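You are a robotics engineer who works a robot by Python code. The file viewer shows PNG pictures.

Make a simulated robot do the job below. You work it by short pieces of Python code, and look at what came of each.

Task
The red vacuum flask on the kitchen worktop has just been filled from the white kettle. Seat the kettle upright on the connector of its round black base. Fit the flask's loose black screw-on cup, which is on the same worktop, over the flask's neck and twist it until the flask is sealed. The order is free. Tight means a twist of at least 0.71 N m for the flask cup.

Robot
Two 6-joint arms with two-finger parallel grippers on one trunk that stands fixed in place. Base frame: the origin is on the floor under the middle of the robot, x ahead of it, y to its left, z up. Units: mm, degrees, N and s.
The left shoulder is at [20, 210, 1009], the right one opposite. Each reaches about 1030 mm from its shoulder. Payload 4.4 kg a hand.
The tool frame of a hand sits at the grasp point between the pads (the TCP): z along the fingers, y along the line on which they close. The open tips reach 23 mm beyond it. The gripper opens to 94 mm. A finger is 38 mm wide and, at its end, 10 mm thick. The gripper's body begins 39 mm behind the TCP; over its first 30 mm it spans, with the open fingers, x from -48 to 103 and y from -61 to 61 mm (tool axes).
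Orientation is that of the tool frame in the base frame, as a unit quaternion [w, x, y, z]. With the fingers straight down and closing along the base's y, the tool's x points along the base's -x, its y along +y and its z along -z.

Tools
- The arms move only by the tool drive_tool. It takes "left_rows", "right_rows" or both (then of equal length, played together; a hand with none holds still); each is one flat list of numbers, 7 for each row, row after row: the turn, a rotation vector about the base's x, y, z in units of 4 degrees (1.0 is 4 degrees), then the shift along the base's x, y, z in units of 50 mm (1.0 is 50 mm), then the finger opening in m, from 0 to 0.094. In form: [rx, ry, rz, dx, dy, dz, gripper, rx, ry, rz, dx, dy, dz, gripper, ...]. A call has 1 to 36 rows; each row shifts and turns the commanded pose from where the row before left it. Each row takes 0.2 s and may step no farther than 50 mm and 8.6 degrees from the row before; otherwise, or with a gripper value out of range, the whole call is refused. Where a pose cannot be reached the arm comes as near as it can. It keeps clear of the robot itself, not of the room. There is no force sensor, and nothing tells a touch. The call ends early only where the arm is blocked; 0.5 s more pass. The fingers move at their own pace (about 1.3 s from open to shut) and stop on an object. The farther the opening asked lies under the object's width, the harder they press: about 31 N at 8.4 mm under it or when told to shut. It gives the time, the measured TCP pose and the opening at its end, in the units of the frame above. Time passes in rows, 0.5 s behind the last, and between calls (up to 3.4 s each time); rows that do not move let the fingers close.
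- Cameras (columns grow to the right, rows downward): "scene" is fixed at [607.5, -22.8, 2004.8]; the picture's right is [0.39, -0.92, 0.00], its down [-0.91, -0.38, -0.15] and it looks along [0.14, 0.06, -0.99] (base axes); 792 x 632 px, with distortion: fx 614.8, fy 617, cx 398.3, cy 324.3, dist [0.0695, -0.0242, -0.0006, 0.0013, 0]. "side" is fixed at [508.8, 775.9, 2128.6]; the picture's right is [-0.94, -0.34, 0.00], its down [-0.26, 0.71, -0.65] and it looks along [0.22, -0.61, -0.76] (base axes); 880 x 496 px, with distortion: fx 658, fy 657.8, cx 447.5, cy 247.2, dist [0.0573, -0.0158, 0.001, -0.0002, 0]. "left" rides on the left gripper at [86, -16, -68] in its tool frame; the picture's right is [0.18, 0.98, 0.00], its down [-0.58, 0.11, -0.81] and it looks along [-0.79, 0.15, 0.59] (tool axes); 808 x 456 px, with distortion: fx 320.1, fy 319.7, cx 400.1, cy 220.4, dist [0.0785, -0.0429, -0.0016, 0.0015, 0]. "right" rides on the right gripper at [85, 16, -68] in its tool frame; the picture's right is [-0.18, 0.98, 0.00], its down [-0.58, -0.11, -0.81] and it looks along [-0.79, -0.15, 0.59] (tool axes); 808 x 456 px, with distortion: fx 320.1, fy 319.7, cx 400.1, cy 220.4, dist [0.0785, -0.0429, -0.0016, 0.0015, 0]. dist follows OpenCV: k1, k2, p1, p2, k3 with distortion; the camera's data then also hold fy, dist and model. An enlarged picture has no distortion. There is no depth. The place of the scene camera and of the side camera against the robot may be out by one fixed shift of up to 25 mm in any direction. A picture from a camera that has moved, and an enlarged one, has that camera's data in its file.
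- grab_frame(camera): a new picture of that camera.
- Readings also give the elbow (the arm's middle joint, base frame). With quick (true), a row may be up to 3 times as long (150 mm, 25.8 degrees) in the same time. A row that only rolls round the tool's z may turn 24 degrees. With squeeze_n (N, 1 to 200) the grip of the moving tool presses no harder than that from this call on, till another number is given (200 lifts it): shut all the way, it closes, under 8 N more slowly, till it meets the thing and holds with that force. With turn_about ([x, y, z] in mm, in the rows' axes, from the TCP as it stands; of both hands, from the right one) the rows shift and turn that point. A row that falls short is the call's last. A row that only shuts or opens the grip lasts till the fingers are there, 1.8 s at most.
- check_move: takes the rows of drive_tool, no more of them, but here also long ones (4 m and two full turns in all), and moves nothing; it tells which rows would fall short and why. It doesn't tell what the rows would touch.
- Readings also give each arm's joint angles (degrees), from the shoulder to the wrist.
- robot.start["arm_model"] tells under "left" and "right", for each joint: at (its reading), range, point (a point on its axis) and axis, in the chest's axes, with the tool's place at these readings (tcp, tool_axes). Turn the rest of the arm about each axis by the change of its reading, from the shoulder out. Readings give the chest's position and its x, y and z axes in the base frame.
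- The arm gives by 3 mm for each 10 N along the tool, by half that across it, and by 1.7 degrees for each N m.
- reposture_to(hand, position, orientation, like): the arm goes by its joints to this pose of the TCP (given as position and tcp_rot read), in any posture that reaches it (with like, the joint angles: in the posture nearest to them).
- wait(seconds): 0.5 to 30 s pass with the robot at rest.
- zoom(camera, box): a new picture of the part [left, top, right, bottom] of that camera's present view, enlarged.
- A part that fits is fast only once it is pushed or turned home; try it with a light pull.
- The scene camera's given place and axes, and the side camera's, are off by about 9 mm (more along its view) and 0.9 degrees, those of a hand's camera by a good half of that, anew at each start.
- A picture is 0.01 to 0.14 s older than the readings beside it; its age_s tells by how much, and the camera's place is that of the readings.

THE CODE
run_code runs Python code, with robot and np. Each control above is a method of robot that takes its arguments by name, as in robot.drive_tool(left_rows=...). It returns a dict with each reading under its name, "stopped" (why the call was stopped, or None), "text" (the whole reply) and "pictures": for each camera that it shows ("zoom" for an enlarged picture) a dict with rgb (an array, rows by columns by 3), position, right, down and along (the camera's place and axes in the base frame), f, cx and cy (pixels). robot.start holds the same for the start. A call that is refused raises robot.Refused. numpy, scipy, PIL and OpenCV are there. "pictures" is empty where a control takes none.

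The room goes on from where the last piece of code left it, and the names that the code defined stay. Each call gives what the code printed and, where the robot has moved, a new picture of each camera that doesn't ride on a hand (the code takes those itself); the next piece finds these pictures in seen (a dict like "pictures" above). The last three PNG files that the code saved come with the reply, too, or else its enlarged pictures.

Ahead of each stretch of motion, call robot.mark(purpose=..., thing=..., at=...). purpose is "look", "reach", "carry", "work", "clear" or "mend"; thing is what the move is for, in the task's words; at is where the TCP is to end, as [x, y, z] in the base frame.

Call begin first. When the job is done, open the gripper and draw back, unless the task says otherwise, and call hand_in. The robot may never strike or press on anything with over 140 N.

Request:
begin()

```text
The code runs in /workdir/runs/start0.
time: 0.0
left_position: [473.2, 239.9, 1304.2]
left_tcp_rot: [0.0, 0.0, 1.0, -0.001]
left_opening: 94.2
left_joint angles: [-24.7, 6.4, 0.0, 94.3, -18.2, 88.1, 26.7]
left_elbow: [103.9, 328.3, 1455.0]
right_position: [486.2, -210.5, 1348.6]
right_tcp_rot: [0.0, 0.0, 1.0, -0.001]
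right_opening: 94.0
right_joint angles: [-28.4, 9.8, 0.0, 84.9, -17.6, 94.9, 28.4]
right_elbow: [125.1, -311.7, 1451.2]
chest position: [0.5, 0.3, 1008.8]
chest axes: [[1.0, 0.0, 0.0], [0.0, 1.0, 0.0], [0.0, 0.0, 1.0]]
at 0 s; pictures: scene, side
```

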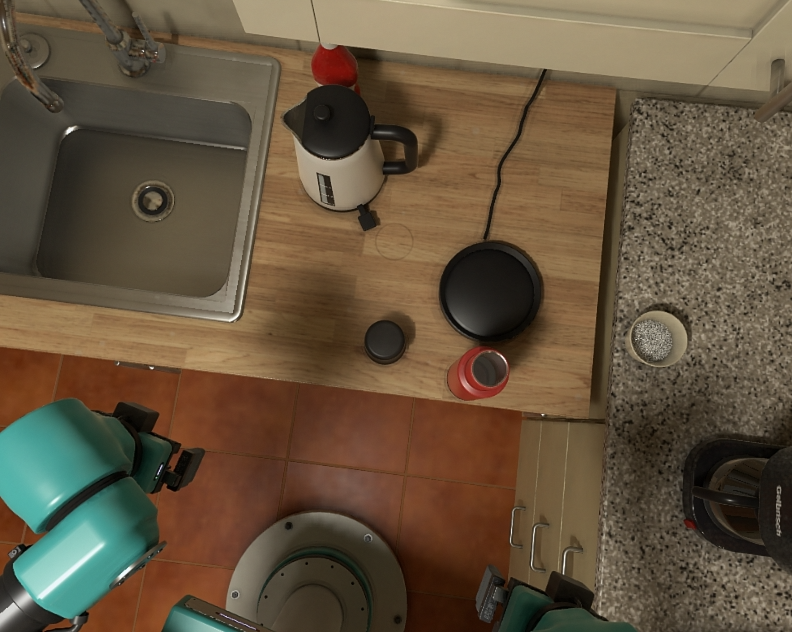

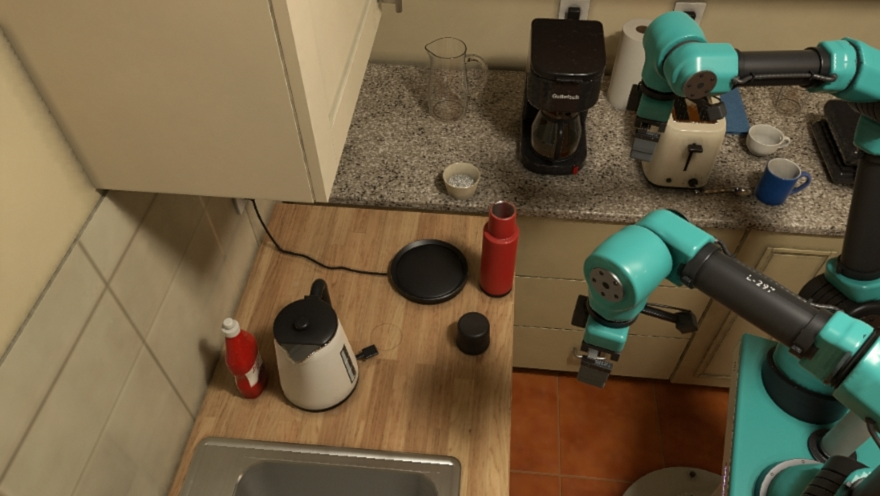

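```python
import json
from PIL import Image
print({k:(v if k!='pictures' else list(v.keys())) for k,v in robot.start.items()})
for k,v in robot.start['pictures'].items():
    print(k,{a:(b if a!='rgb' else b.shape) for a,b in v.items()})
z1=robot.zoom(camera='scene',box=[260,30,460,240])
z2=robot.zoom(camera='scene',box=[345,225,565,415])
z3=robot.zoom(camera='side',box=[380,190,550,370])
for z in (z1,z2,z3):
    v=z['pictures']['zoom'];print({a:(b if a!='rgb' else b.shape) for a,b in v.items()})
```

```text
{'stopped': None, 'text': 'time: 0.0\nleft_position: [473.2, 239.9, 1304.2]\nleft_tcp_rot: [0.0, 0.0, 1.0, -0.001]\nleft_opening: 94.2\nleft_joint angles: [-24.7, 6.4, 0.0, 94.3, -18.2, 88.1, 26.7]\nleft_elbow: [103.9, 328.3, 1455.0]\nright_position: [486.2, -210.5, 1348.6]\nright_tcp_rot: [0.0, 0.0, 1.0, -0.001]\nright_opening: 94.0\nright_joint angles: [-28.4, 9.8, 0.0, 84.9, -17.6, 94.9, 28.4]\nright_elbow: [125.1, -311.7, 1451.2]\nchest position: [0.5, 0.3, 1008.8]\nchest axes: [[1.0, 0.0, 0.0], [0.0, 1.0, 0.0], [0.0, 0.0, 1.0]]', 'time': 0.0, 'left_position': [473.2, 239.9, 1304.2], 'left_tcp_rot': [0.0, 0.0, 1.0, -0.001], 'left_opening': 94.2, 'left_joint angles': [-24.7, 6.4, 0.0, 94.3, -18.2, 88.1, 26.7], 'left_elbow': [103.9, 328.3, 1455.0], 'right_position': [486.2, -210.5, 1348.6], 'right_tcp_rot': [0.0, 0.0, 1.0, -0.001], 'right_opening': 94.0, 'right_joint angles': [-28.4, 9.8, 0.0, 84.9, -17.6, 94.9, 28.4], 'right_elbow': [125.1, -311.7, 1451.2], 'chest position': [0.5, 0.3, 1008.8], 'chest axes': [[1.0, 0.0, 0.0], [0.0, 1.0, 0.0], [0.0, 0.0, 1.0]], 'pictures': ['scene', 'right', 'left', 'side'], 'arm_model': {'left': {'at': [-24.7, 6.4, 0.0, 94.26, -18.16, 88.09, 26.69], 'range': [[-129.0, 129.0], [-84.0, 118.0], [0.0, 0.0], [2.0, 147.0], [-164.0, 164.0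], [-115.0, 115.0], [-172.0, 172.0]], 'point': [[20.0, 148.4, -167.7], [20.0, 209.6, 0.0], [34.2, 251.3, 133.2], [104.4, 330.9, 445.5], [217.1, 288.6, 480.6], [473.7, 238.5, 472.3], [473.7, 238.5, 402.3]], 'axis': [[0.0, 0.3429, 0.9394], [0.4178, 0.8534, -0.3115], [0.0, 0.0, 0.0], [0.4178, 0.8534, -0.3115], [-0.8929, 0.4492, 0.033], [0.4494, 0.8933, 0.0], [-0.0004, 0.0001, 1.0]], 'slides': [False, False, False, False, False, False, False], 'tcp': [473.8, 238.5, 295.3], 'tool_axes': [[-1.0, 0.0003, -0.0004], [0.0003, 1.0, -0.0001], [0.0004, -0.0001, -1.0]]}, 'right': {'at': [-28.42, 9.8, 0.0, 84.9, -17.62, 94.91, 28.39], 'range': [[-129.0, 129.0], [-84.0, 118.0], [0.0, 0.0], [2.0, 147.0], [-164.0, 164.0], [-115.0, 115.0], [-172.0, 172.0]], 'point': [[20.0, -148.4, -167.7], [20.0, -209.6, 0.0], [41.0, -246.3, 133.7], [125.5, -311.6, 445.9], [232.4, -267.9, 495.0], [486.7, -210.8, 516.6], [486.7, -210.8, 446.6]], 'axis': [[0.0, 0.3429, -0.9394], [-0.476, 0.8261, 0.3016], [0.0, 0.0, 0.0], [-0.476, 0.8261, 0.3016], [0.8765, 0.4737, 0.0858], [-0.4755, 0.8797, 0.0], [0.0001, 0.0001, -1.0]], 'slides': [False, False, False, False, False, False, False], 'tcp': [486.7, -210.7, 339.6], 'tool_axes': [[-1.0, 0.0, -0.0001], [0.0, 1.0, 0.0001], [0.0001, 0.0001, -1.0]]}}}
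scene {'position': array([ 607.5,  -22.8, 2004.8]), 'right': array([ 0.3868, -0.9222,  0.    ]), 'down': array([-0.911 , -0.3821, -0.155 ]), 'along': array([ 0.143 ,  0.06  , -0.9879]), 'f': 614.8, 'cx': 398.3, 'cy': 324.3, 'fy': 617.0, 'dist': array([ 0.0695, -0.0242, -0.0006,  0.0013,  0.    ]), 'model': 'radial', 'age_s': 0.092, 'rgb': (632, 792, 3)}
right {'position': array([ 403.7, -195.1, 1417.5]), 'right': array([ 0.1838,  0.983 , -0.0014]), 'down': array([ 0.5812, -0.1076,  0.8067]), 'along': array([ 0.7928, -0.149 , -0.591 ]), 'f': 320.1, 'cx': 400.1, 'cy': 220.4, 'fy': 319.7, 'dist': array([ 0.0785, -0.0429, -0.0016,  0.0015,  0.    ]), 'model': 'radial', 'age_s': 0.088, 'rgb': (456, 808, 3)}
left {'position': array([ 388.7,  221.8, 1372.3]), 'right': array([-1.846e-01,  9.828e-01, -6.000e-04]), 'down': array([0.5813, 0.1097, 0.8062]), 'along': array([ 0.7925,  0.1485, -0.5916]), 'f': 320.1, 'cx': 400.1, 'cy': 220.4, 'fy': 319.7, 'dist': array([ 0.0785, -0.0429, -0.0016,  0.0015,  0.    ]), 'model': 'radial', 'age_s': 0.074, 'rgb': (456, 808, 3)}
side {'position': array([ 508.8,  775.9, 2128.6]), 'right': array([-0.9388, -0.3444,  0.    ]), 'down': array([-0.2616,  0.713 , -0.6505]), 'along': array([ 0.224 , -0.6107, -0.7595]), 'f': 658.0, 'cx': 447.5, 'cy': 247.2, 'fy': 657.8, 'dist': array([ 0.0573, -0.0158,  0.001 , -0.0002,  0.    ]), 'model': 'radial', 'age_s': 0.079, 'rgb': (496, 880, 3)}
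{'position': array([ 607.5,  -22.8, 2004.8]), 'right': array([ 0.3868, -0.9222,  0.    ]), 'down': array([-0.911 , -0.3821, -0.155 ]), 'along': array([ 0.143 ,  0.06  , -0.9879]), 'f': 1893.5, 'cx': 513.3, 'cy': 889.7, 'age_s': 0.092, 'rgb': (632, 792, 3)}
{'position': array([ 607.5,  -22.8, 2004.8]), 'right': array([ 0.3868, -0.9222,  0.    ]), 'down': array([-0.911 , -0.3821, -0.155 ]), 'along': array([ 0.143 ,  0.06  , -0.9879]), 'f': 2057.8, 'cx': 207.7, 'cy': 330.3, 'age_s': 0.092, 'rgb': (632, 792, 3)}
{'position': array([ 508.8,  775.9, 2128.6]), 'right': array([-0.9388, -0.3444,  0.    ]), 'down': array([-0.2616,  0.713 , -0.6505]), 'along': array([ 0.224 , -0.6107, -0.7595]), 'f': 1820.5, 'cx': 391.7, 'cy': 158.3, 'age_s': 0.079, 'rgb': (497, 880, 3)}
at 0 s; pictures: 002_zoom.png, 003_zoom.png, 004_zoom.png
```

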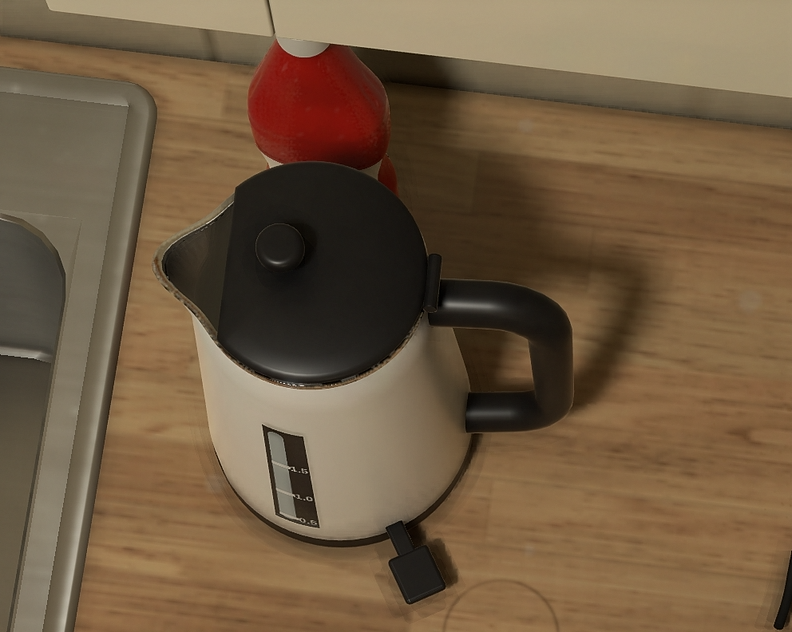

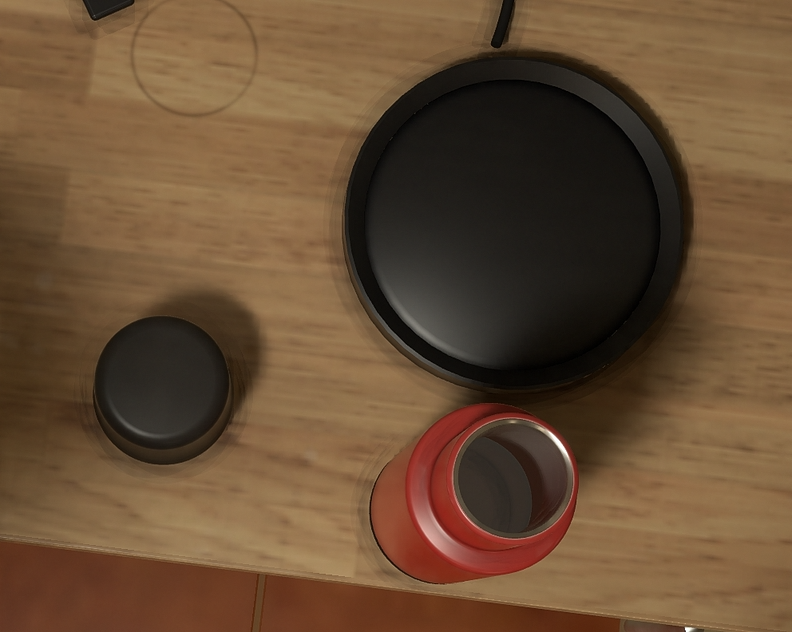

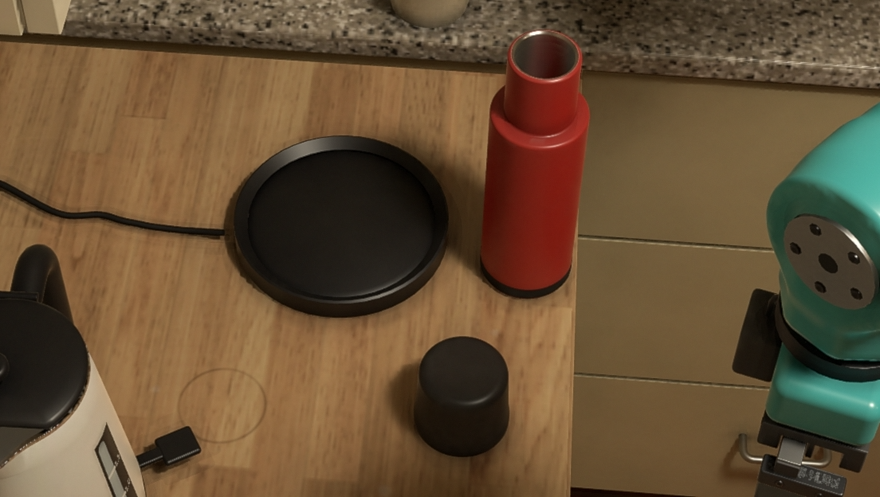

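```python
import cv2
from scipy.spatial.transform import Rotation as Rot
def save(p,name,scale=1):
    im=Image.fromarray(p['rgb'] if isinstance(p,dict) else p)
    if scale!=1: im=im.resize((int(im.width*scale),int(im.height*scale)),Image.LANCZOS)
    im.save(name)
def grab(c):
    return robot.grab_frame(camera=c)['pictures'][c]
def zoom(c,box):
    return robot.zoom(camera=c,box=[int(b) for b in box])['pictures']['zoom']
def ray(p,u,v):
    fx=p['f'];fy=p.get('fy',fx)
    if 'dist' in p and p['dist'] is not None:
        K=np.array([[fx,0,p['cx']],[0,fy,p['cy']],[0,0,1.]])
        x,y=cv2.undistortPoints(np.array([[[u,v]]],float),K,np.array(p['dist'],float))[0,0]
    else:
        x,y=(u-p['cx'])/fx,(v-p['cy'])/fy
    d=x*np.array(p['right'])+y*np.array(p['down'])+np.array(p['along'])
    return np.array(p['position'],float),d/np.linalg.norm(d)
def proj(p,P):
    P=np.atleast_2d(np.array(P,float))-np.array(p['position'])
    x=P@np.array(p['right']);y=P@np.array(p['down']);z=P@np.array(p['along'])
    x=x/z;y=y/z
    if 'dist' in p and p['dist'] is not None:
        k1,k2,p1,p2,k3=p['dist'];r2=x*x+y*y;s=1+k1*r2+k2*r2*r2+k3*r2**3
        x,y=x*s+2*p1*x*y+p2*(r2+2*x*x),y*s+p1*(r2+2*y*y)+2*p2*x*y
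    return np.stack([p['f']*x+p['cx'],p.get('fy',p['f'])*y+p['cy']],1)
def onz(p,u,v,z):
    o,d=ray(p,u,v);return o+d*(z-o[2])/d[2]
def tri(*obs):
    A=np.zeros((3,3));b=np.zeros(3);R=[]
    for p,u,v in obs:
        o,d=ray(p,u,v);M=np.eye(3)-np.outer(d,d);A+=M;b+=M@o;R.append((o,M))
    X=np.linalg.solve(A,b)
    return X.round(1),[round(float(np.linalg.norm(M@(X-o))),1) for o,M in R]
Z1,Z2,Z3=[z['pictures']['zoom'] for z in (z1,z2,z3)]
L0=grab('left');R0=grab('right');S0=grab('scene');D0=grab('side')
save(L0,'l0.png',1.5);save(R0,'r0.png',1.5)
Z4=zoom('side',[210,270,400,420]);save(Z4,'z4.png')
print('flask top',tri((Z2,513,478),(Z3,545,55)))
print('cup top',tri((Z2,162,381),(Z3,464,370)))
print('base',tri((Z2,514,222),(Z3,342,220)))
print('ring stain',tri((Z2,194,55),(Z3,222,405)))
print('lever',tri((Z1,417,573),(Z3,178,444)))
```

```text
flask top (array([ 717. , -107.9, 1189.7]), [0.6, 0.6])
cup top (array([ 719.5,   48.6, 1006.9]), [0.7, 0.7])
base (array([869.3, -83.6, 965. ]), [1.9, 1.9])
ring stain (array([893.4, 105.2, 949. ]), [0.4, 0.4])
lever (array([902.9, 160.5, 972. ]), [0.6, 0.6])
at 0 s; pictures: l0.png, r0.png, z4.png
```

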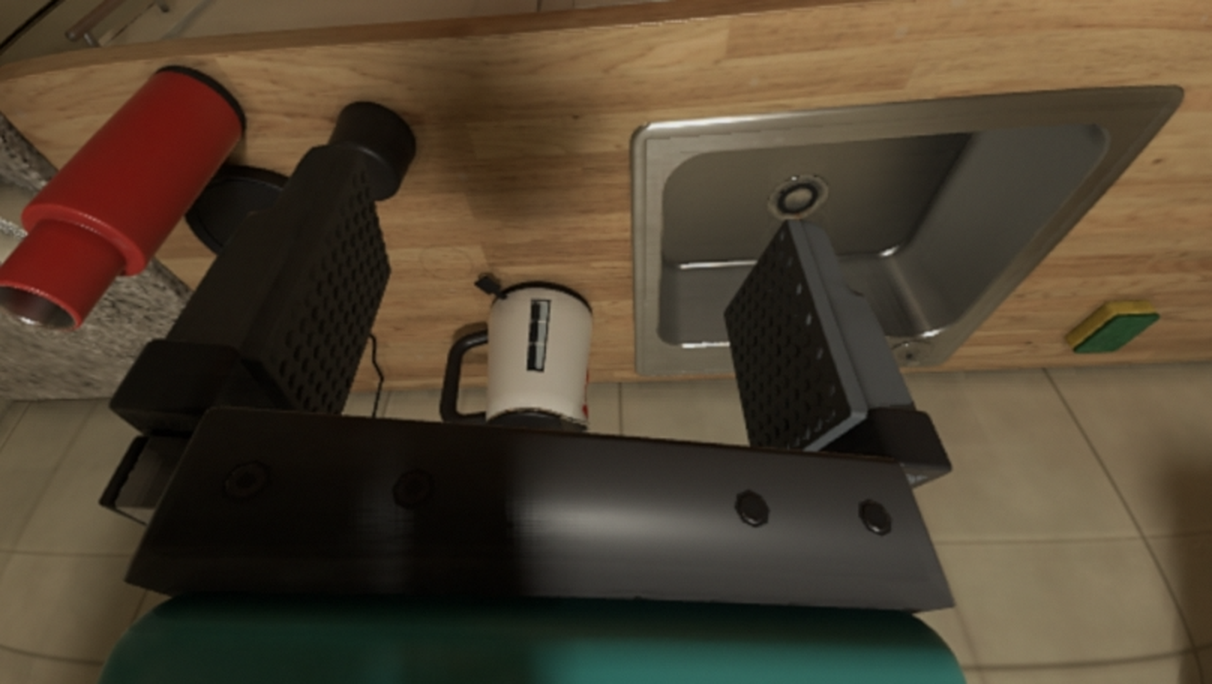

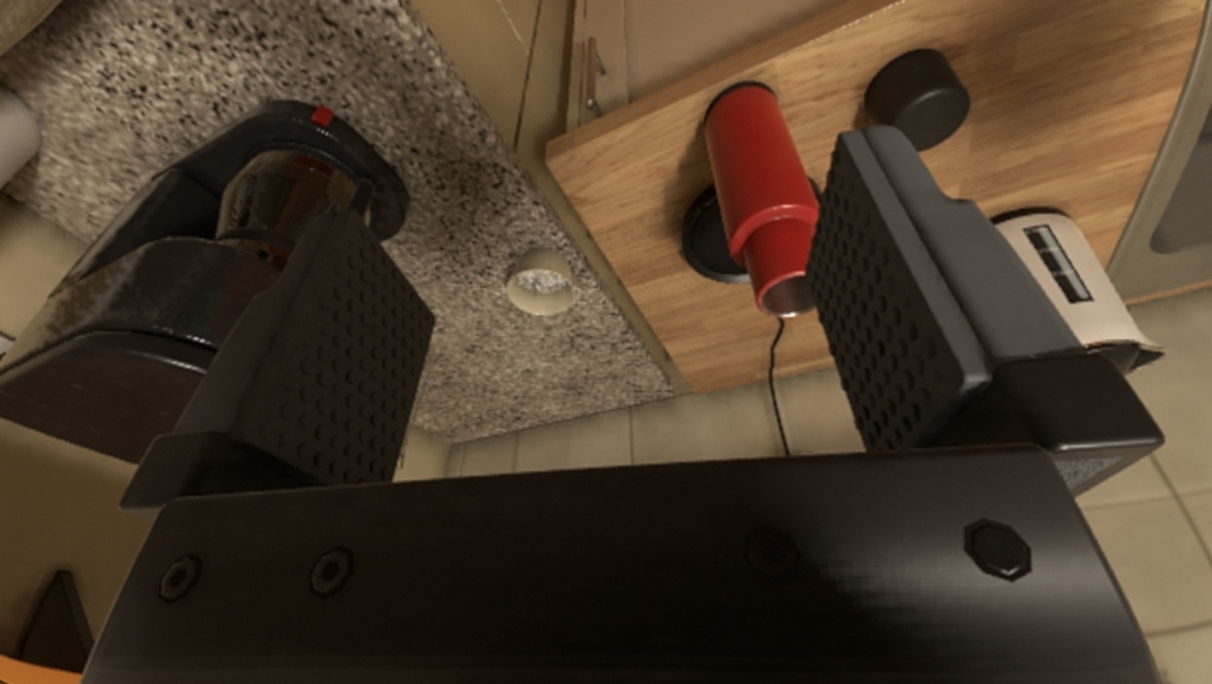

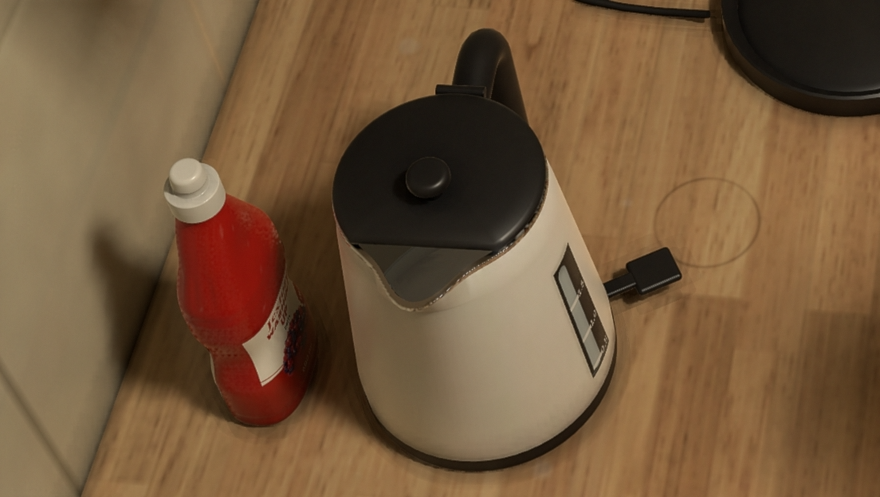

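```python
print('knob',tri((Z1,279,245),(Z4,426,175)))
print('spout',tri((Z1,156,265),(Z4,418,310)))
print('hinge',tri((Z1,434,283),(Z4,461,90)))
LZ1=zoom('left',[270,170,430,300]);RZ1=zoom('right',[640,120,808,270]);RZ2=zoom('right',[430,20,670,230])
save(LZ1,'a.png');save(RZ1,'b.png');save(RZ2,'c.png')
```

```text
knob (array([ 973.4,  251.3, 1162.7]), [0.9, 0.9])
spout (array([ 951.8,  311.8, 1134.2]), [0.1, 0.1])
hinge (array([ 994.2,  181.2, 1139.3]), [0.4, 0.4])
at 0 s; pictures: a.png, b.png, c.png
```

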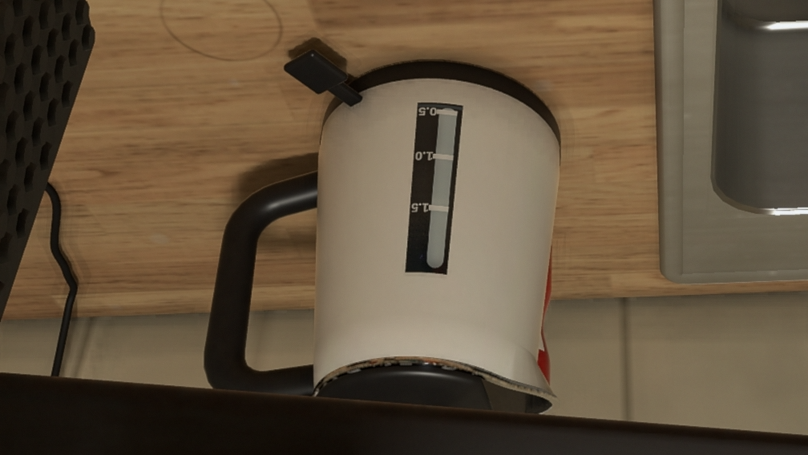

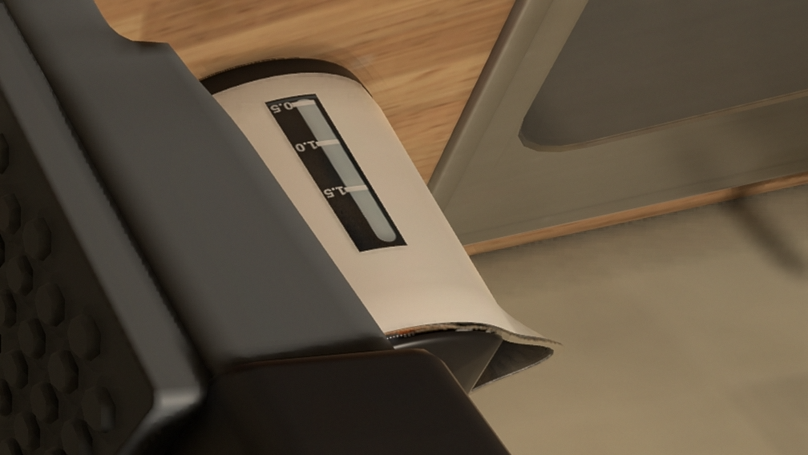

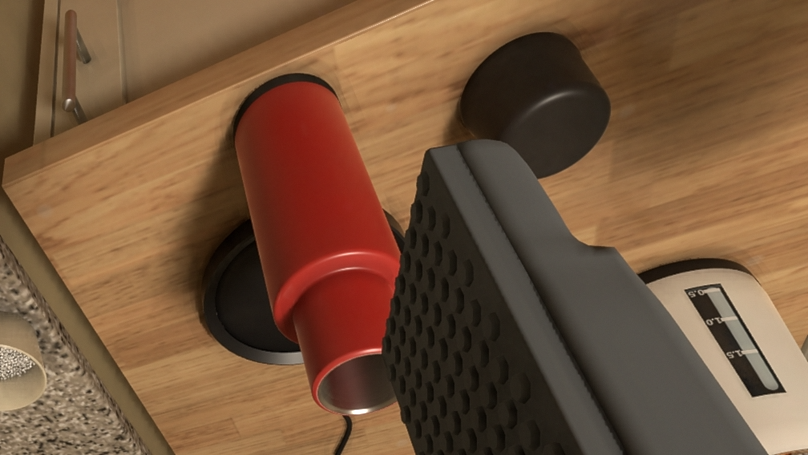

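```python
Z5=zoom('scene',[560,280,792,560]);Z6=zoom('side',[420,120,640,240]);RZ3=zoom('right',[180,50,420,230])
save(Z5,'a.png');save(Z6,'b.png');save(RZ3,'c.png')
```

```text
at 0 s; pictures: a.png, b.png, c.png
```

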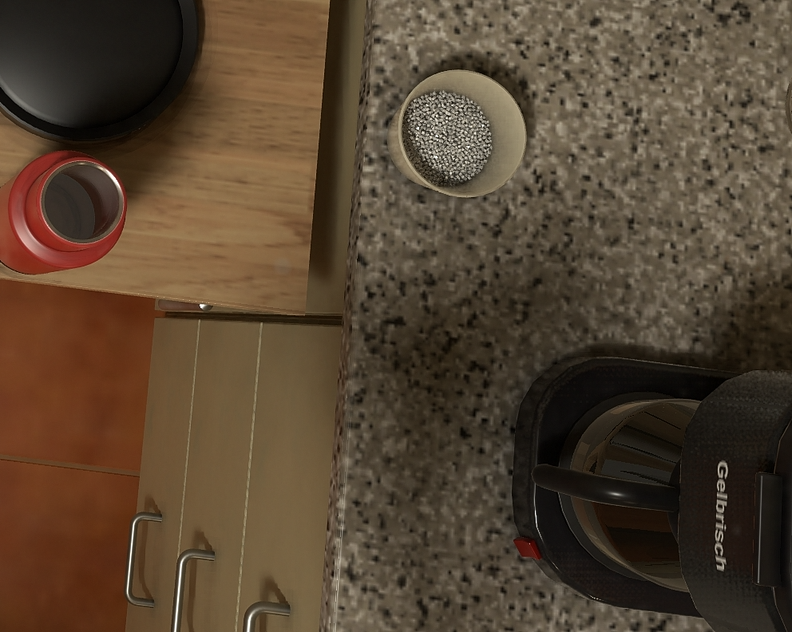

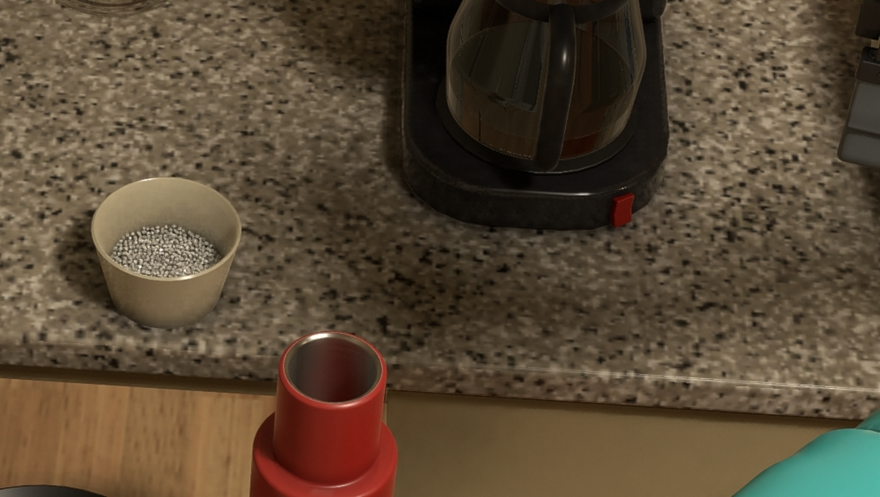

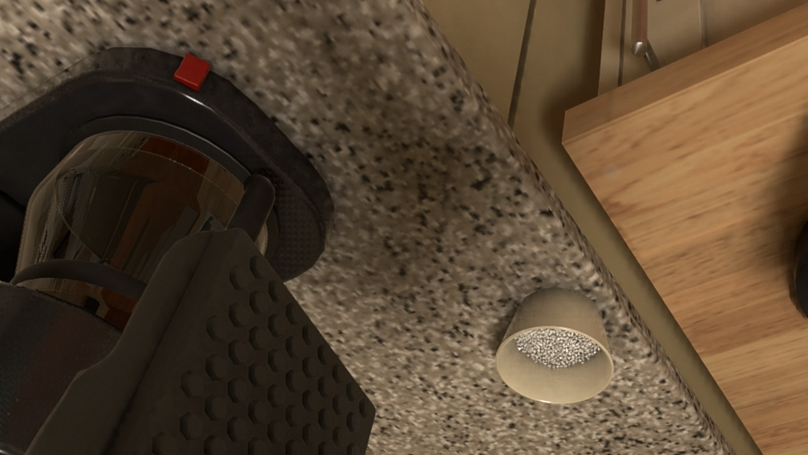

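```python
LZ2=zoom('left',[0,20,330,230]);LZ3=zoom('left',[400,50,640,260]);Z7=zoom('scene',[100,150,300,340])
save(LZ2,'a.png');save(LZ3,'b.png');save(Z7,'c.png')
```

```text
at 0 s; pictures: a.png, b.png, c.png
```

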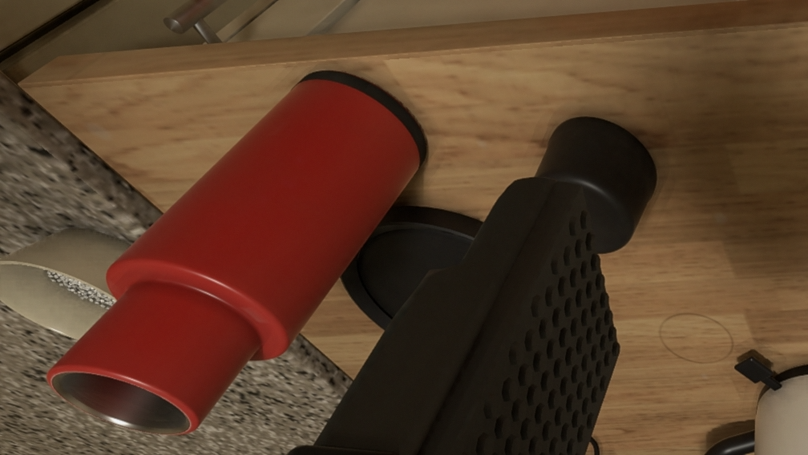

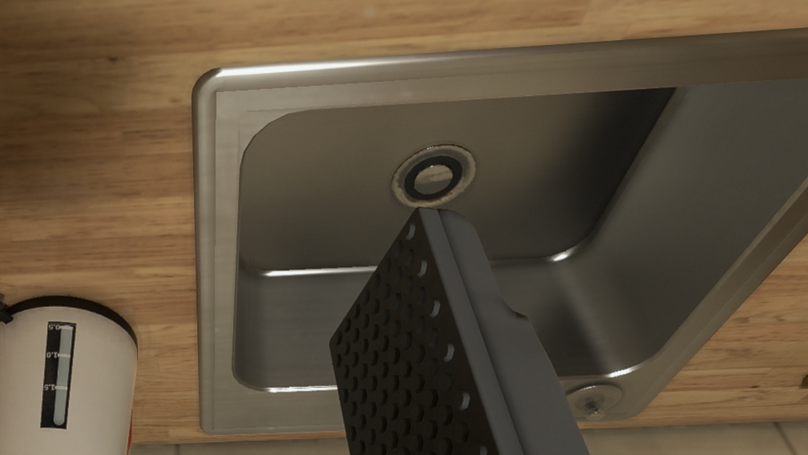

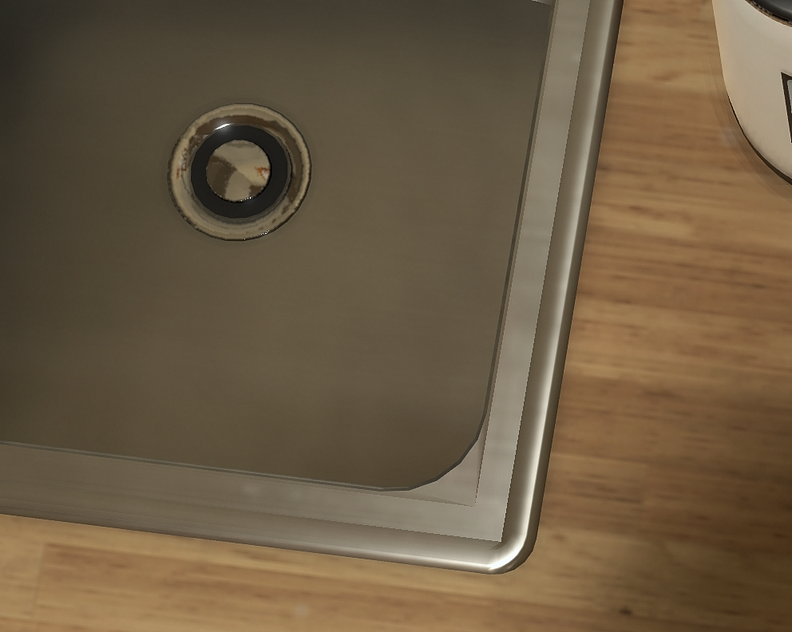

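```python
from scipy.optimize import least_squares
for n,c in dict(Z1='scene',Z2='scene',Z5='scene',Z7='scene',S0='scene',Z3='side',Z4='side',Z6='side',D0='side',LZ1='left',LZ2='left',LZ3='left',L0='left',RZ1='right',RZ2='right',RZ3='right',R0='right').items():
    globals()[n]['cam']=c
OBS={
'g_ts':[(Z1,262,425),(Z4,554,274),(LZ1,447,274),(RZ1,407,245)],
'g_th':[(Z1,303,436),(Z4,568,243),(LZ1,405,272),(RZ1,359,252)],
'g_bh':[(Z1,319,529),(Z4,609,342),(LZ1,417,102),(RZ1,265,101)],
'g_bs':[(Z1,276,515),(Z4,593,377),(LZ1,463,104),(RZ1,316,94)],
'stain':[(Z2,194,55),(Z3,222,405),(LZ2,696,337)],
'flasktop':[(Z2,513,478),(Z3,545,55),(Z6,332,367),(LZ2,121,400),(RZ2,358,383)],
'cuptop':[(Z2,162,381),(Z3,464,370),(RZ2,556,134)],
'corner':[(Z5,305,315),(RZ3,562,144),(LZ2,18,85)],
'button':[(Z5,526,548),(Z6,623,210),(RZ3,192,71)],
'bowl':[(Z5,462,133),(Z6,166,228),(RZ3,555,364)],
'drain':[(Z7,238,171),(LZ3,434,180)],
'sinkc':[(Z7,501,542),(LZ3,216,91)],
'lever':[(Z1,417,573),(Z3,178,444),(LZ1,316,72)],
'knob':[(Z1,279,245),(Z4,426,175)],
'spout':[(Z1,154,265),(Z4,418,311),(RZ1,562,345)],
}
CAMS=['scene','side','left','right']
def corr(p,C):
    c=C[p['cam']]
    A=np.stack([p['right'],p['down'],p['along']],1)
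    A2=A@Rot.from_rotvec(np.radians(c[:3])).as_matrix()
    q=dict(p);q['right'],q['down'],q['along']=A2.T
    q['position']=np.array(p['position'])+A@c[3:6]+(C['shift'] if p['cam'] in('scene','side') else 0)
    return q
def unpack(x):
    C={c:x[6*i:6*i+6] for i,c in enumerate(CAMS)};C['shift']=x[24:27];return C
def bundle(OBS,extra=None):
    names=list(OBS)
    x0=np.concatenate([np.zeros(27)]+[tri(*OBS[n])[0] for n in names])
    def res(x):
        C=unpack(x);r=[];P={n:x[27+3*i:30+3*i] for i,n in enumerate(names)}
        for n in names:
            for p,u,v in OBS[n]:
                r+=list((proj(corr(p,C),P[n])[0]-[u,v])/1.5)
        for c in CAMS:
            s=np.array([.5,.5,.5,4.5,4.5,8]) if c in('scene','side') else np.array([.3,.3,.3,2.5,2.5,4])
            r+=list(C[c]/s)
        r+=list(C['shift']/10)
        if extra: r+=list(extra(C,P))
        return np.array(r)
    s=least_squares(res,x0,loss='soft_l1')
    cov=np.linalg.inv(s.jac.T@s.jac)
    C=unpack(s.x);P={n:s.x[27+3*i:30+3*i] for i,n in enumerate(names)}
    for i,n in enumerate(names):
        print(n,P[n].round(1),np.sqrt(np.diag(cov)[27+3*i:30+3*i]).round(1),[round(float(np.linalg.norm(proj(corr(p,C),P[n])[0]-[u,v])),1) for p,u,v in OBS[n]])
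    print({k:v.round(2) for k,v in C.items()})
    return C,P
C,P=bundle(OBS,lambda C,P:[(P['stain'][2]-P['corner'][2])/0.5])
```

```text
g_ts [ 912.4  248.5 1066. ] [7.2 3.2 5.7] [0.5, 0.3, 0.7, 0.4]
g_th [ 914.7  226.6 1065.7] [7.2 3.1 5.7] [0.3, 1.2, 0.3, 0.4]
g_bh [902.8 223.7 957.1] [7.3 3.2 6.4] [0.8, 1.8, 1.4, 0.4]
g_bs [900.8 249.8 957.7] [7.3 3.3 6.4] [0.5, 0.4, 0.9, 1.0]
stain [892.  106.5 922.1] [7.4 2.9 6.7] [0.4, 0.4, 1.0]
flasktop [ 711.5 -108.  1170.8] [6.  2.4 4.9] [1.2, 0.3, 1.1, 0.1, 0.8]
cuptop [713.1  52.3 986.3] [6.3 2.7 6.2] [2.7, 0.8, 3.0]
corner [ 726.6 -322.9  922.1] [6.6 3.9 6.7] [1.1, 0.6, 0.2]
button [ 625.3 -524.9  939.7] [6.5 6.2 8.2] [1.1, 0.7, 0.9]
bowl [ 888.5 -371.   974.7] [7.6 4.4 7. ] [0.5, 0.3, 0.8]
drain [823.6 621.7 762.5] [8.  6.7 9.9] [0.5, 1.0]
sinkc [662.4 321.8 926.9] [6.4 3.5 7.1] [0.3, 0.4]
lever [902.3 163.3 945.4] [7.4 3.  6.6] [0.6, 0.9, 0.7]
knob [ 974.4  255.4 1143.1] [7.4 3.4 5.5] [0.4, 0.4]
spout [ 952.1  317.8 1114.1] [7.4 3.6 5.6] [2.2, 1.1, 0.8]
{'scene': array([-0.54,  0.28,  0.62, -0.29, -1.85, -0.68]), 'side': array([-0.29,  0.03,  0.09,  1.96,  1.17, -0.94]), 'left': array([-0.56,  0.07,  0.  , -0.22,  2.02, -5.  ]), 'right': array([ 0.15, -0.12, -0.12, -0.13, -1.79,  7.08]), 'shift': array([-3.3 ,  8.08, -0.17])}
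at 0 s; pictures: none, as the robot has not moved
```

```python
Z8=zoom('scene',[95,390,225,500]);Z9=zoom('side',[555,285,665,395]);Z10=zoom('scene',[465,550,605,632])
Z8['cam']='scene';Z9['cam']='side';Z10['cam']='scene'
save(Z8,'a.png');save(Z9,'b.png');save(Z10,'c.png')
```

```text
at 0 s; pictures: a.png, b.png, c.png
```

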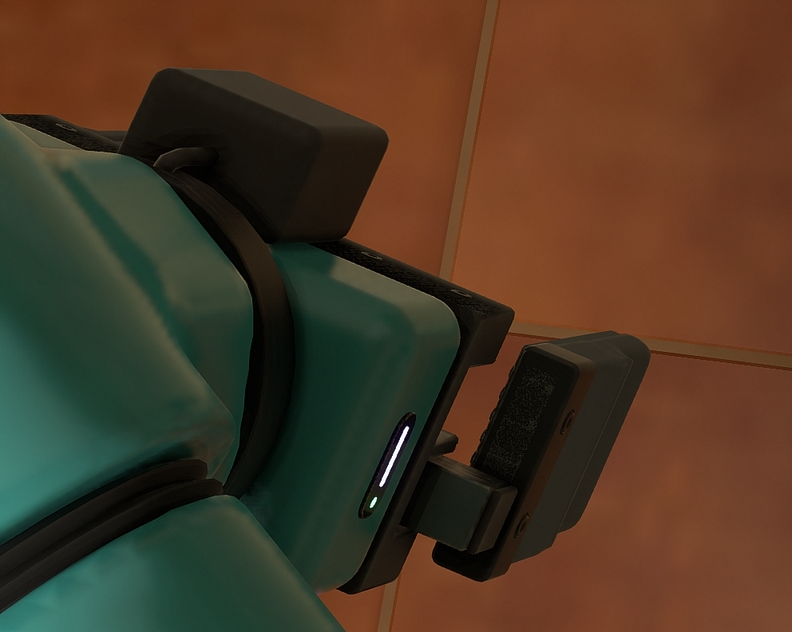

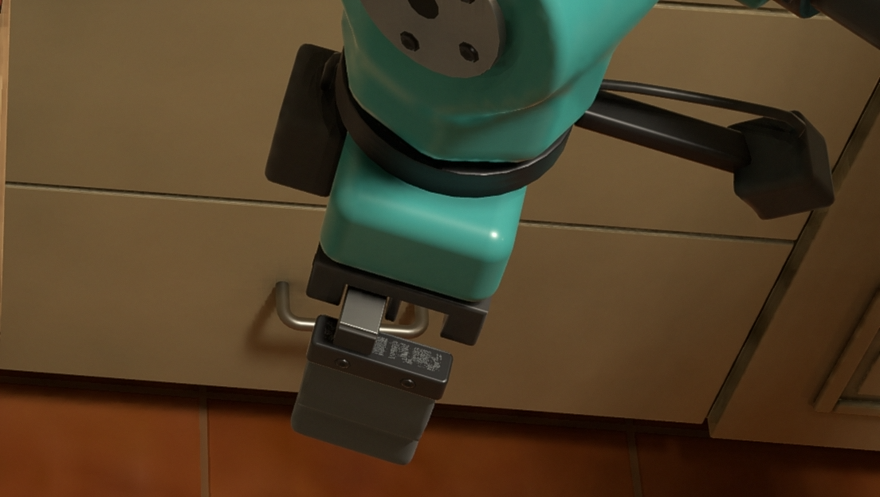

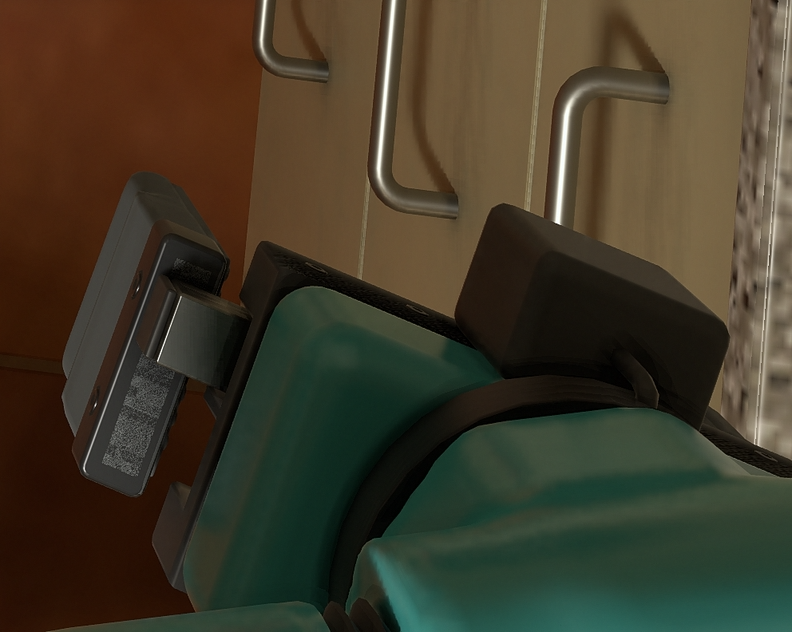

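```python
Z11=zoom('side',[610,80,710,170]);Z11['cam']='side'
LZ4=zoom('left',[60,70,650,420]);RZ4=zoom('right',[70,60,790,420]);LZ4['cam']='left';RZ4['cam']='right'
save(Z11,'a.png');save(LZ4,'b.png',1.5);save(RZ4,'c.png',1.5)
```

```text
at 0 s; pictures: a.png, b.png, c.png
```

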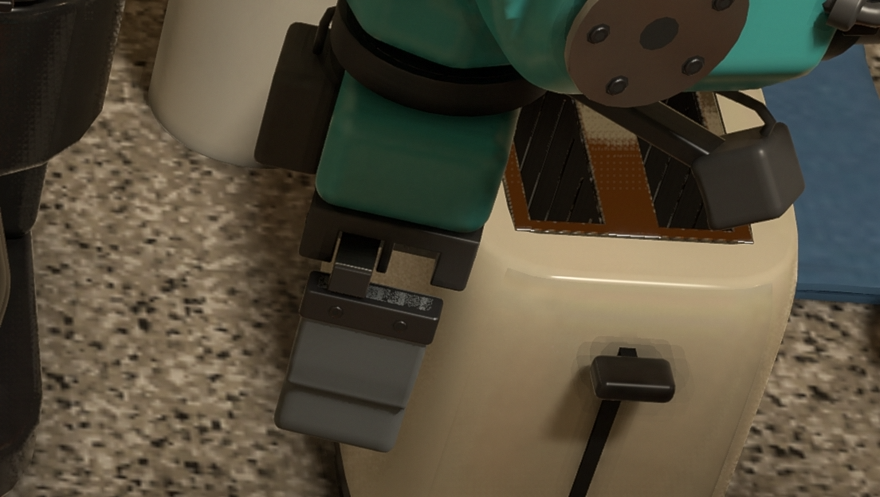

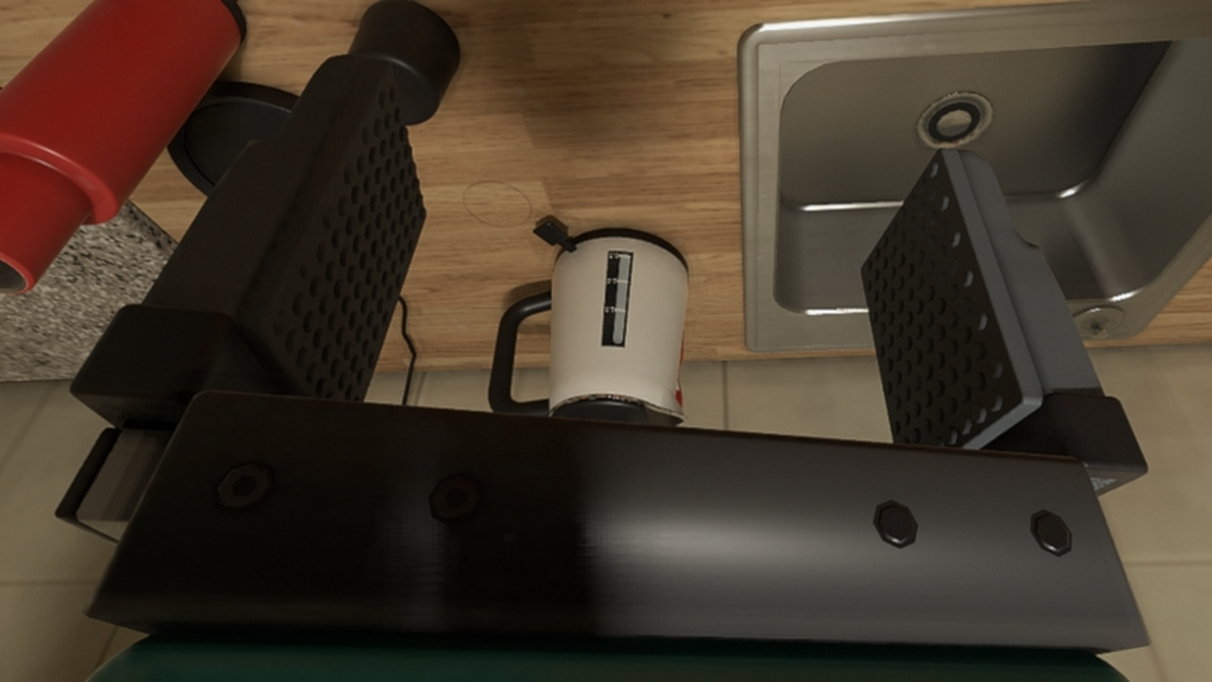

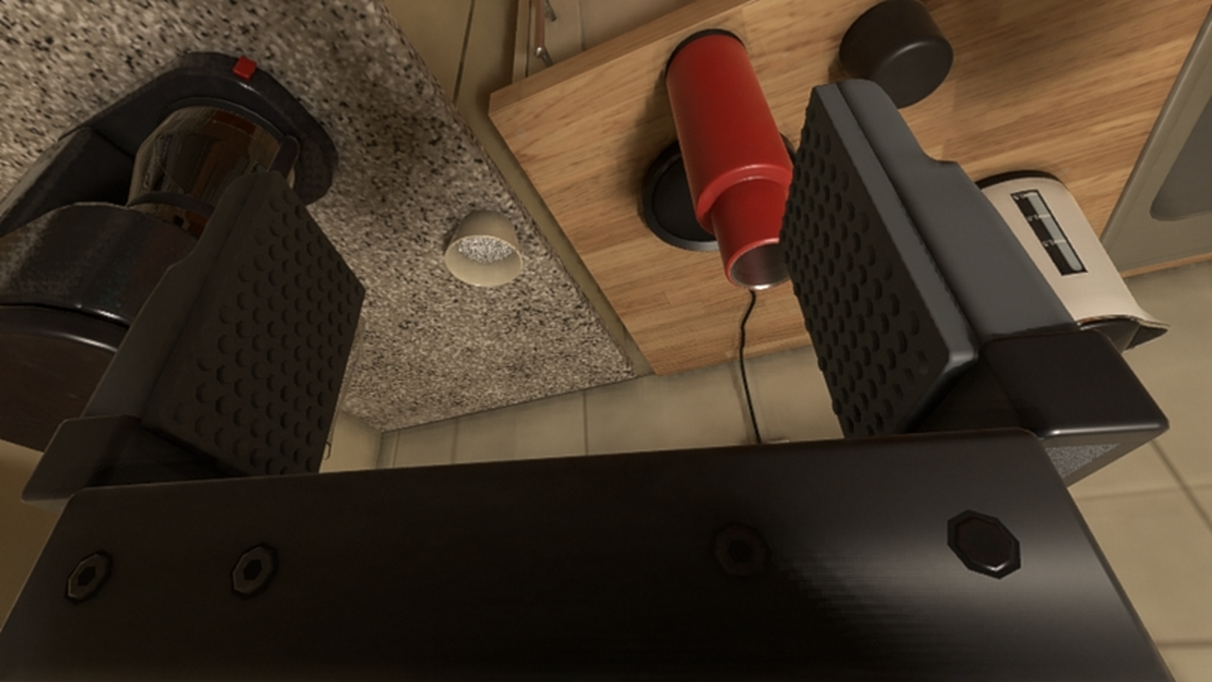

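```python
def Q2R(q): return Rot.from_quat([q[1],q[2],q[3],q[0]])
st=robot.start
POSE0={h:(np.array(st[h+'_position']),Q2R(st[h+'_tcp_rot']).as_matrix()) for h in('left','right')}
def toolcam(p,pose):
    t,R=pose;q=dict(p);q['position']=R.T@(p['position']-t)
    for k in('right','down','along'): q[k]=R.T@p[k]
    return q
for p,h in((LZ4,'left'),(RZ4,'right')):
    q=toolcam(p,POSE0[h]);print(h,q['position'].round(2),q['right'].round(4),q['down'].round(4),q['along'].round(4))
def ony(p,u,v,y):
    o,d=ray(p,u,v);return o+d*(y-o[1])/d[1]
PADS={'left':[(47,938,151),(47,862,268),(47,1025,407),(-47,390,66),(-47,426,213),(-47,258,345)],
      'right':[(47,815,88),(47,780,235),(47,950,367),(-47,280,174),(-47,364,290),(-47,165,435)]}
for p,h in((LZ4,'left'),(RZ4,'right')):
    q=toolcam(p,POSE0[h])
    for y,u,v in PADS[h]: print(h,ony(q,u/1.5,v/1.5,y).round(1))
q=toolcam(LZ4,POSE0['left']);print('rail',onz(q,197/1.5,392/1.5,-39).round(1),onz(q,1082/1.5,460/1.5,-39).round(1))
q=toolcam(RZ4,POSE0['right']);print('rail',onz(q,78/1.5,489/1.5,-39).round(1),onz(q,1033/1.5,428/1.5,-39).round(1))
for h,zz in(('left',Z9),('right',Z11)):
    t,R=POSE0[h]
    for x in(-19,19):print(h,proj(zz,t+R@[x,57,23]).round(0),proj(corr(zz,C),t+R@[x,57,23]).round(0))
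```

```text
left [ 84.5  -18.24 -68.06] [ 0.1846  0.9828 -0.0014] [-0.5813  0.1081 -0.8064] [-0.7925  0.1497  0.5913]
right [ 82.5   15.26 -68.93] [-1.838e-01  9.830e-01 -6.000e-04] [-0.5812 -0.1092 -0.8065] [-0.7928 -0.1478  0.5913]
left [ 6.8 47.  33. ]
left [-33.3  47.   33.5]
left [  7.1  47.  -25.1]
left [ 31.7 -47.    0.9]
left [  4.2 -47.    1.6]
left [ 31.3 -47.  -39.2]
right [27.4 47.   8.2]
right [-7.1 47.   9.1]
right [ 26.4  47.  -40.9]
right [ 25.1 -47.   11.2]
right [-10.  -47.   10.3]
right [ 25.1 -47.  -40.5]
rail [ 20.3 -56.3 -39. ] [ 20.3  41.4 -39. ]
rail [  4.2 -82.6 -39. ] [  2.5  66.8 -39. ]
left [[285. 515.]] [[272. 468.]]
left [[405. 554.]] [[392. 506.]]
right [[274. 490.]] [[259. 448.]]
right [[392. 518.]] [[377. 475.]]
at 0 s; pictures: none, as the robot has not moved
```

```python
# robot-fixed features: (picture, pose, function of geometry g -> tool point, u, v, sigma px)
def camimplied(p,h):
    return p
PL=(np.array([474.1,238.8,1304.2]),POSE0['left'][1]);PR=(np.array([487.4,-210.7,1348.8]),POSE0['right'][1])
ROB=[]
for p,pose,h in((LZ4,PL,'left'),(RZ4,PR,'right')):
    for i,(y,u,v) in enumerate(PADS[h]):
        k=i%3
        ROB.append((p,pose,(lambda g,y=y,k=k:[g[0]*(1,-1,1)[k],y,(g[1],g[1],g[2])[k]]),u/1.5,v/1.5,2.0 if k<2 else 4))
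ROB+=[(Z8,PL,lambda g:[-g[3],-g[4],g[5]],567,423,4),(Z8,PL,lambda g:[g[3],-g[4],g[5]],521,526,4),
 (Z9,PL,lambda g:[-g[3],g[4],g[5]],343,362,4),(Z9,PL,lambda g:[g[3],g[4],g[5]],407,383,4),
 (Z10,PR,lambda g:[-g[3],g[4],g[5]],137,282,4),(Z10,PR,lambda g:[g[3],g[4],g[5]],95,399,4),
 (Z11,PR,lambda g:[-g[3],g[4],g[5]],338,311,4),(Z11,PR,lambda g:[g[3],g[4],g[5]],401,325,4),
 (Z9,PL,lambda g:[-18.5,56,22.5],292,428,5),(Z9,PL,lambda g:[18.5,56,22.5],408,464,5),
 (Z11,PR,lambda g:[-18.5,56,22.5],277,427,5),(Z11,PR,lambda g:[18.5,56,22.5],389,451,5)]
G0=np.array([18,22.3,-28,10,63,-30.]);GS=np.array([.7,.7,5,3,4,6.])
def bundle(OBS,ROB,extra=None,verbose=True):
    names=list(OBS);n0=33
    x0=np.concatenate([np.zeros(27),G0]+[tri(*[o[:3] for o in OBS[n]])[0] for n in names])
    def res(x):
        C=unpack(x);g=x[27:33];r=[];P={n:x[n0+3*i:n0+3+3*i] for i,n in enumerate(names)};cc={}
        def cp(p):
            if id(p) not in cc: cc[id(p)]=corr(p,C)
            return cc[id(p)]
        for n in names:
            for o in OBS[n]:
                p,u,v=o[:3];r+=list((proj(cp(p),P[n])[0]-[u,v])/(o[3] if len(o)>3 else 1.5))
        for p,(t,R),f,u,v,s in ROB:
            r+=list((proj(cp(p),t+R@np.array(f(g)))[0]-[u,v])/s)
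        for c in CAMS:
            s=np.array([.8,.8,.8,8,8,15]) if c in('scene','side') else np.array([.5,.5,.5,5,5,9])
            r+=list(C[c]/s)
        r+=list(C['shift']/10);r+=list((g-G0)/GS)
        if extra: r+=list(extra(C,P))
        return np.array(r)
    s=least_squares(res,x0,loss='soft_l1')
    cov=np.linalg.inv(s.jac.T@s.jac)
    C=unpack(s.x);P={n:s.x[n0+3*i:n0+3+3*i] for i,n in enumerate(names)};g=s.x[27:33]
    if verbose:
        for i,n in enumerate(names):
            print(n,P[n].round(1),np.sqrt(np.diag(cov)[n0+3*i:n0+3+3*i]).round(1),[round(float(np.linalg.norm(proj(corr(o[0],C),P[n])[0]-o[1:3])),1) for o in OBS[n]])
        print([round(float(np.linalg.norm(proj(corr(p,C),t+R@np.array(f(g)))[0]-[u,v])),1) for p,(t,R),f,u,v,s in ROB])
        print({k:v.round(2) for k,v in C.items()},g.round(1))
    return C,P
C,P=bundle(OBS,ROB,lambda C,P:[(P['stain'][2]-P['corner'][2])/0.5])
```

```text
g_ts [ 923.1  257.9 1055.3] [2.3 1.2 2.7] [0.6, 0.3, 0.5, 0.6]
g_th [ 925.5  235.6 1055. ] [2.3 1.2 2.7] [0.3, 1.2, 0.4, 0.6]
g_bh [913.4 232.7 944.8] [2.7 1.4 3. ] [0.5, 1.8, 1.7, 0.1]
g_bs [911.4 259.2 945.5] [2.7 1.4 3. ] [0.4, 0.5, 1.0, 0.9]
stain [902.8 113.7 909.3] [3.  1.3 3.2] [0.4, 0.4, 1.0]
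flasktop [ 719.4 -104.4 1161.7] [1.5 1.3 1.9] [5.0, 0.5, 0.8, 0.3, 2.8]
cuptop [721.2  58.6 974.3] [2.2 1.2 2.7] [1.8, 0.5, 2.3]
corner [ 735.6 -322.   909.3] [2.6 1.7 3.2] [1.9, 0.3, 0.6]
button [ 632.6 -526.3  928.6] [2.7 3.4 5. ] [0.1, 0.7, 0.7]
bowl [ 899.6 -370.9  962.9] [3.1 2.2 4.2] [0.5, 0.6, 1.5]
drain [834.2 636.6 744.1] [4.  4.2 6.4] [0.2, 0.3]
sinkc [670.  332.1 912.4] [2.5 1.8 3.7] [0.1, 0.2]
lever [913.1 171.3 932.9] [2.9 1.3 3.3] [0.7, 0.8, 0.6]
knob [ 985.5  265.2 1134.2] [2.2 1.2 3.1] [0.5, 0.6]
spout [ 963.2  328.3 1104.2] [2.4 1.4 2.9] [2.0, 1.2, 0.5]
[0.5, 0.6, 2.6, 0.4, 1.1, 2.5, 1.7, 2.3, 2.4, 0.7, 1.5, 1.7, 1.1, 1.0, 1.3, 1.2, 1.0, 1.0, 1.0, 0.3, 1.2, 0.6, 1.7, 1.4]
{'scene': array([-0.51,  0.54,  0.61, -0.66, -3.45, -2.09]), 'side': array([ -0.26,  -0.12,   0.09,   1.29,   4.36, -10.09]), 'left': array([-0.69,  0.2 , -0.12,  6.5 , -1.88,  1.73]), 'right': array([ 0.27,  0.1 , -0.14,  0.75, -3.31, 14.45]), 'shift': array([-0.28, 17.14,  0.61])} [ 17.5  22.2 -29.   10.   62.5 -33.6]
at 0 s; pictures: none, as the robot has not moved
```

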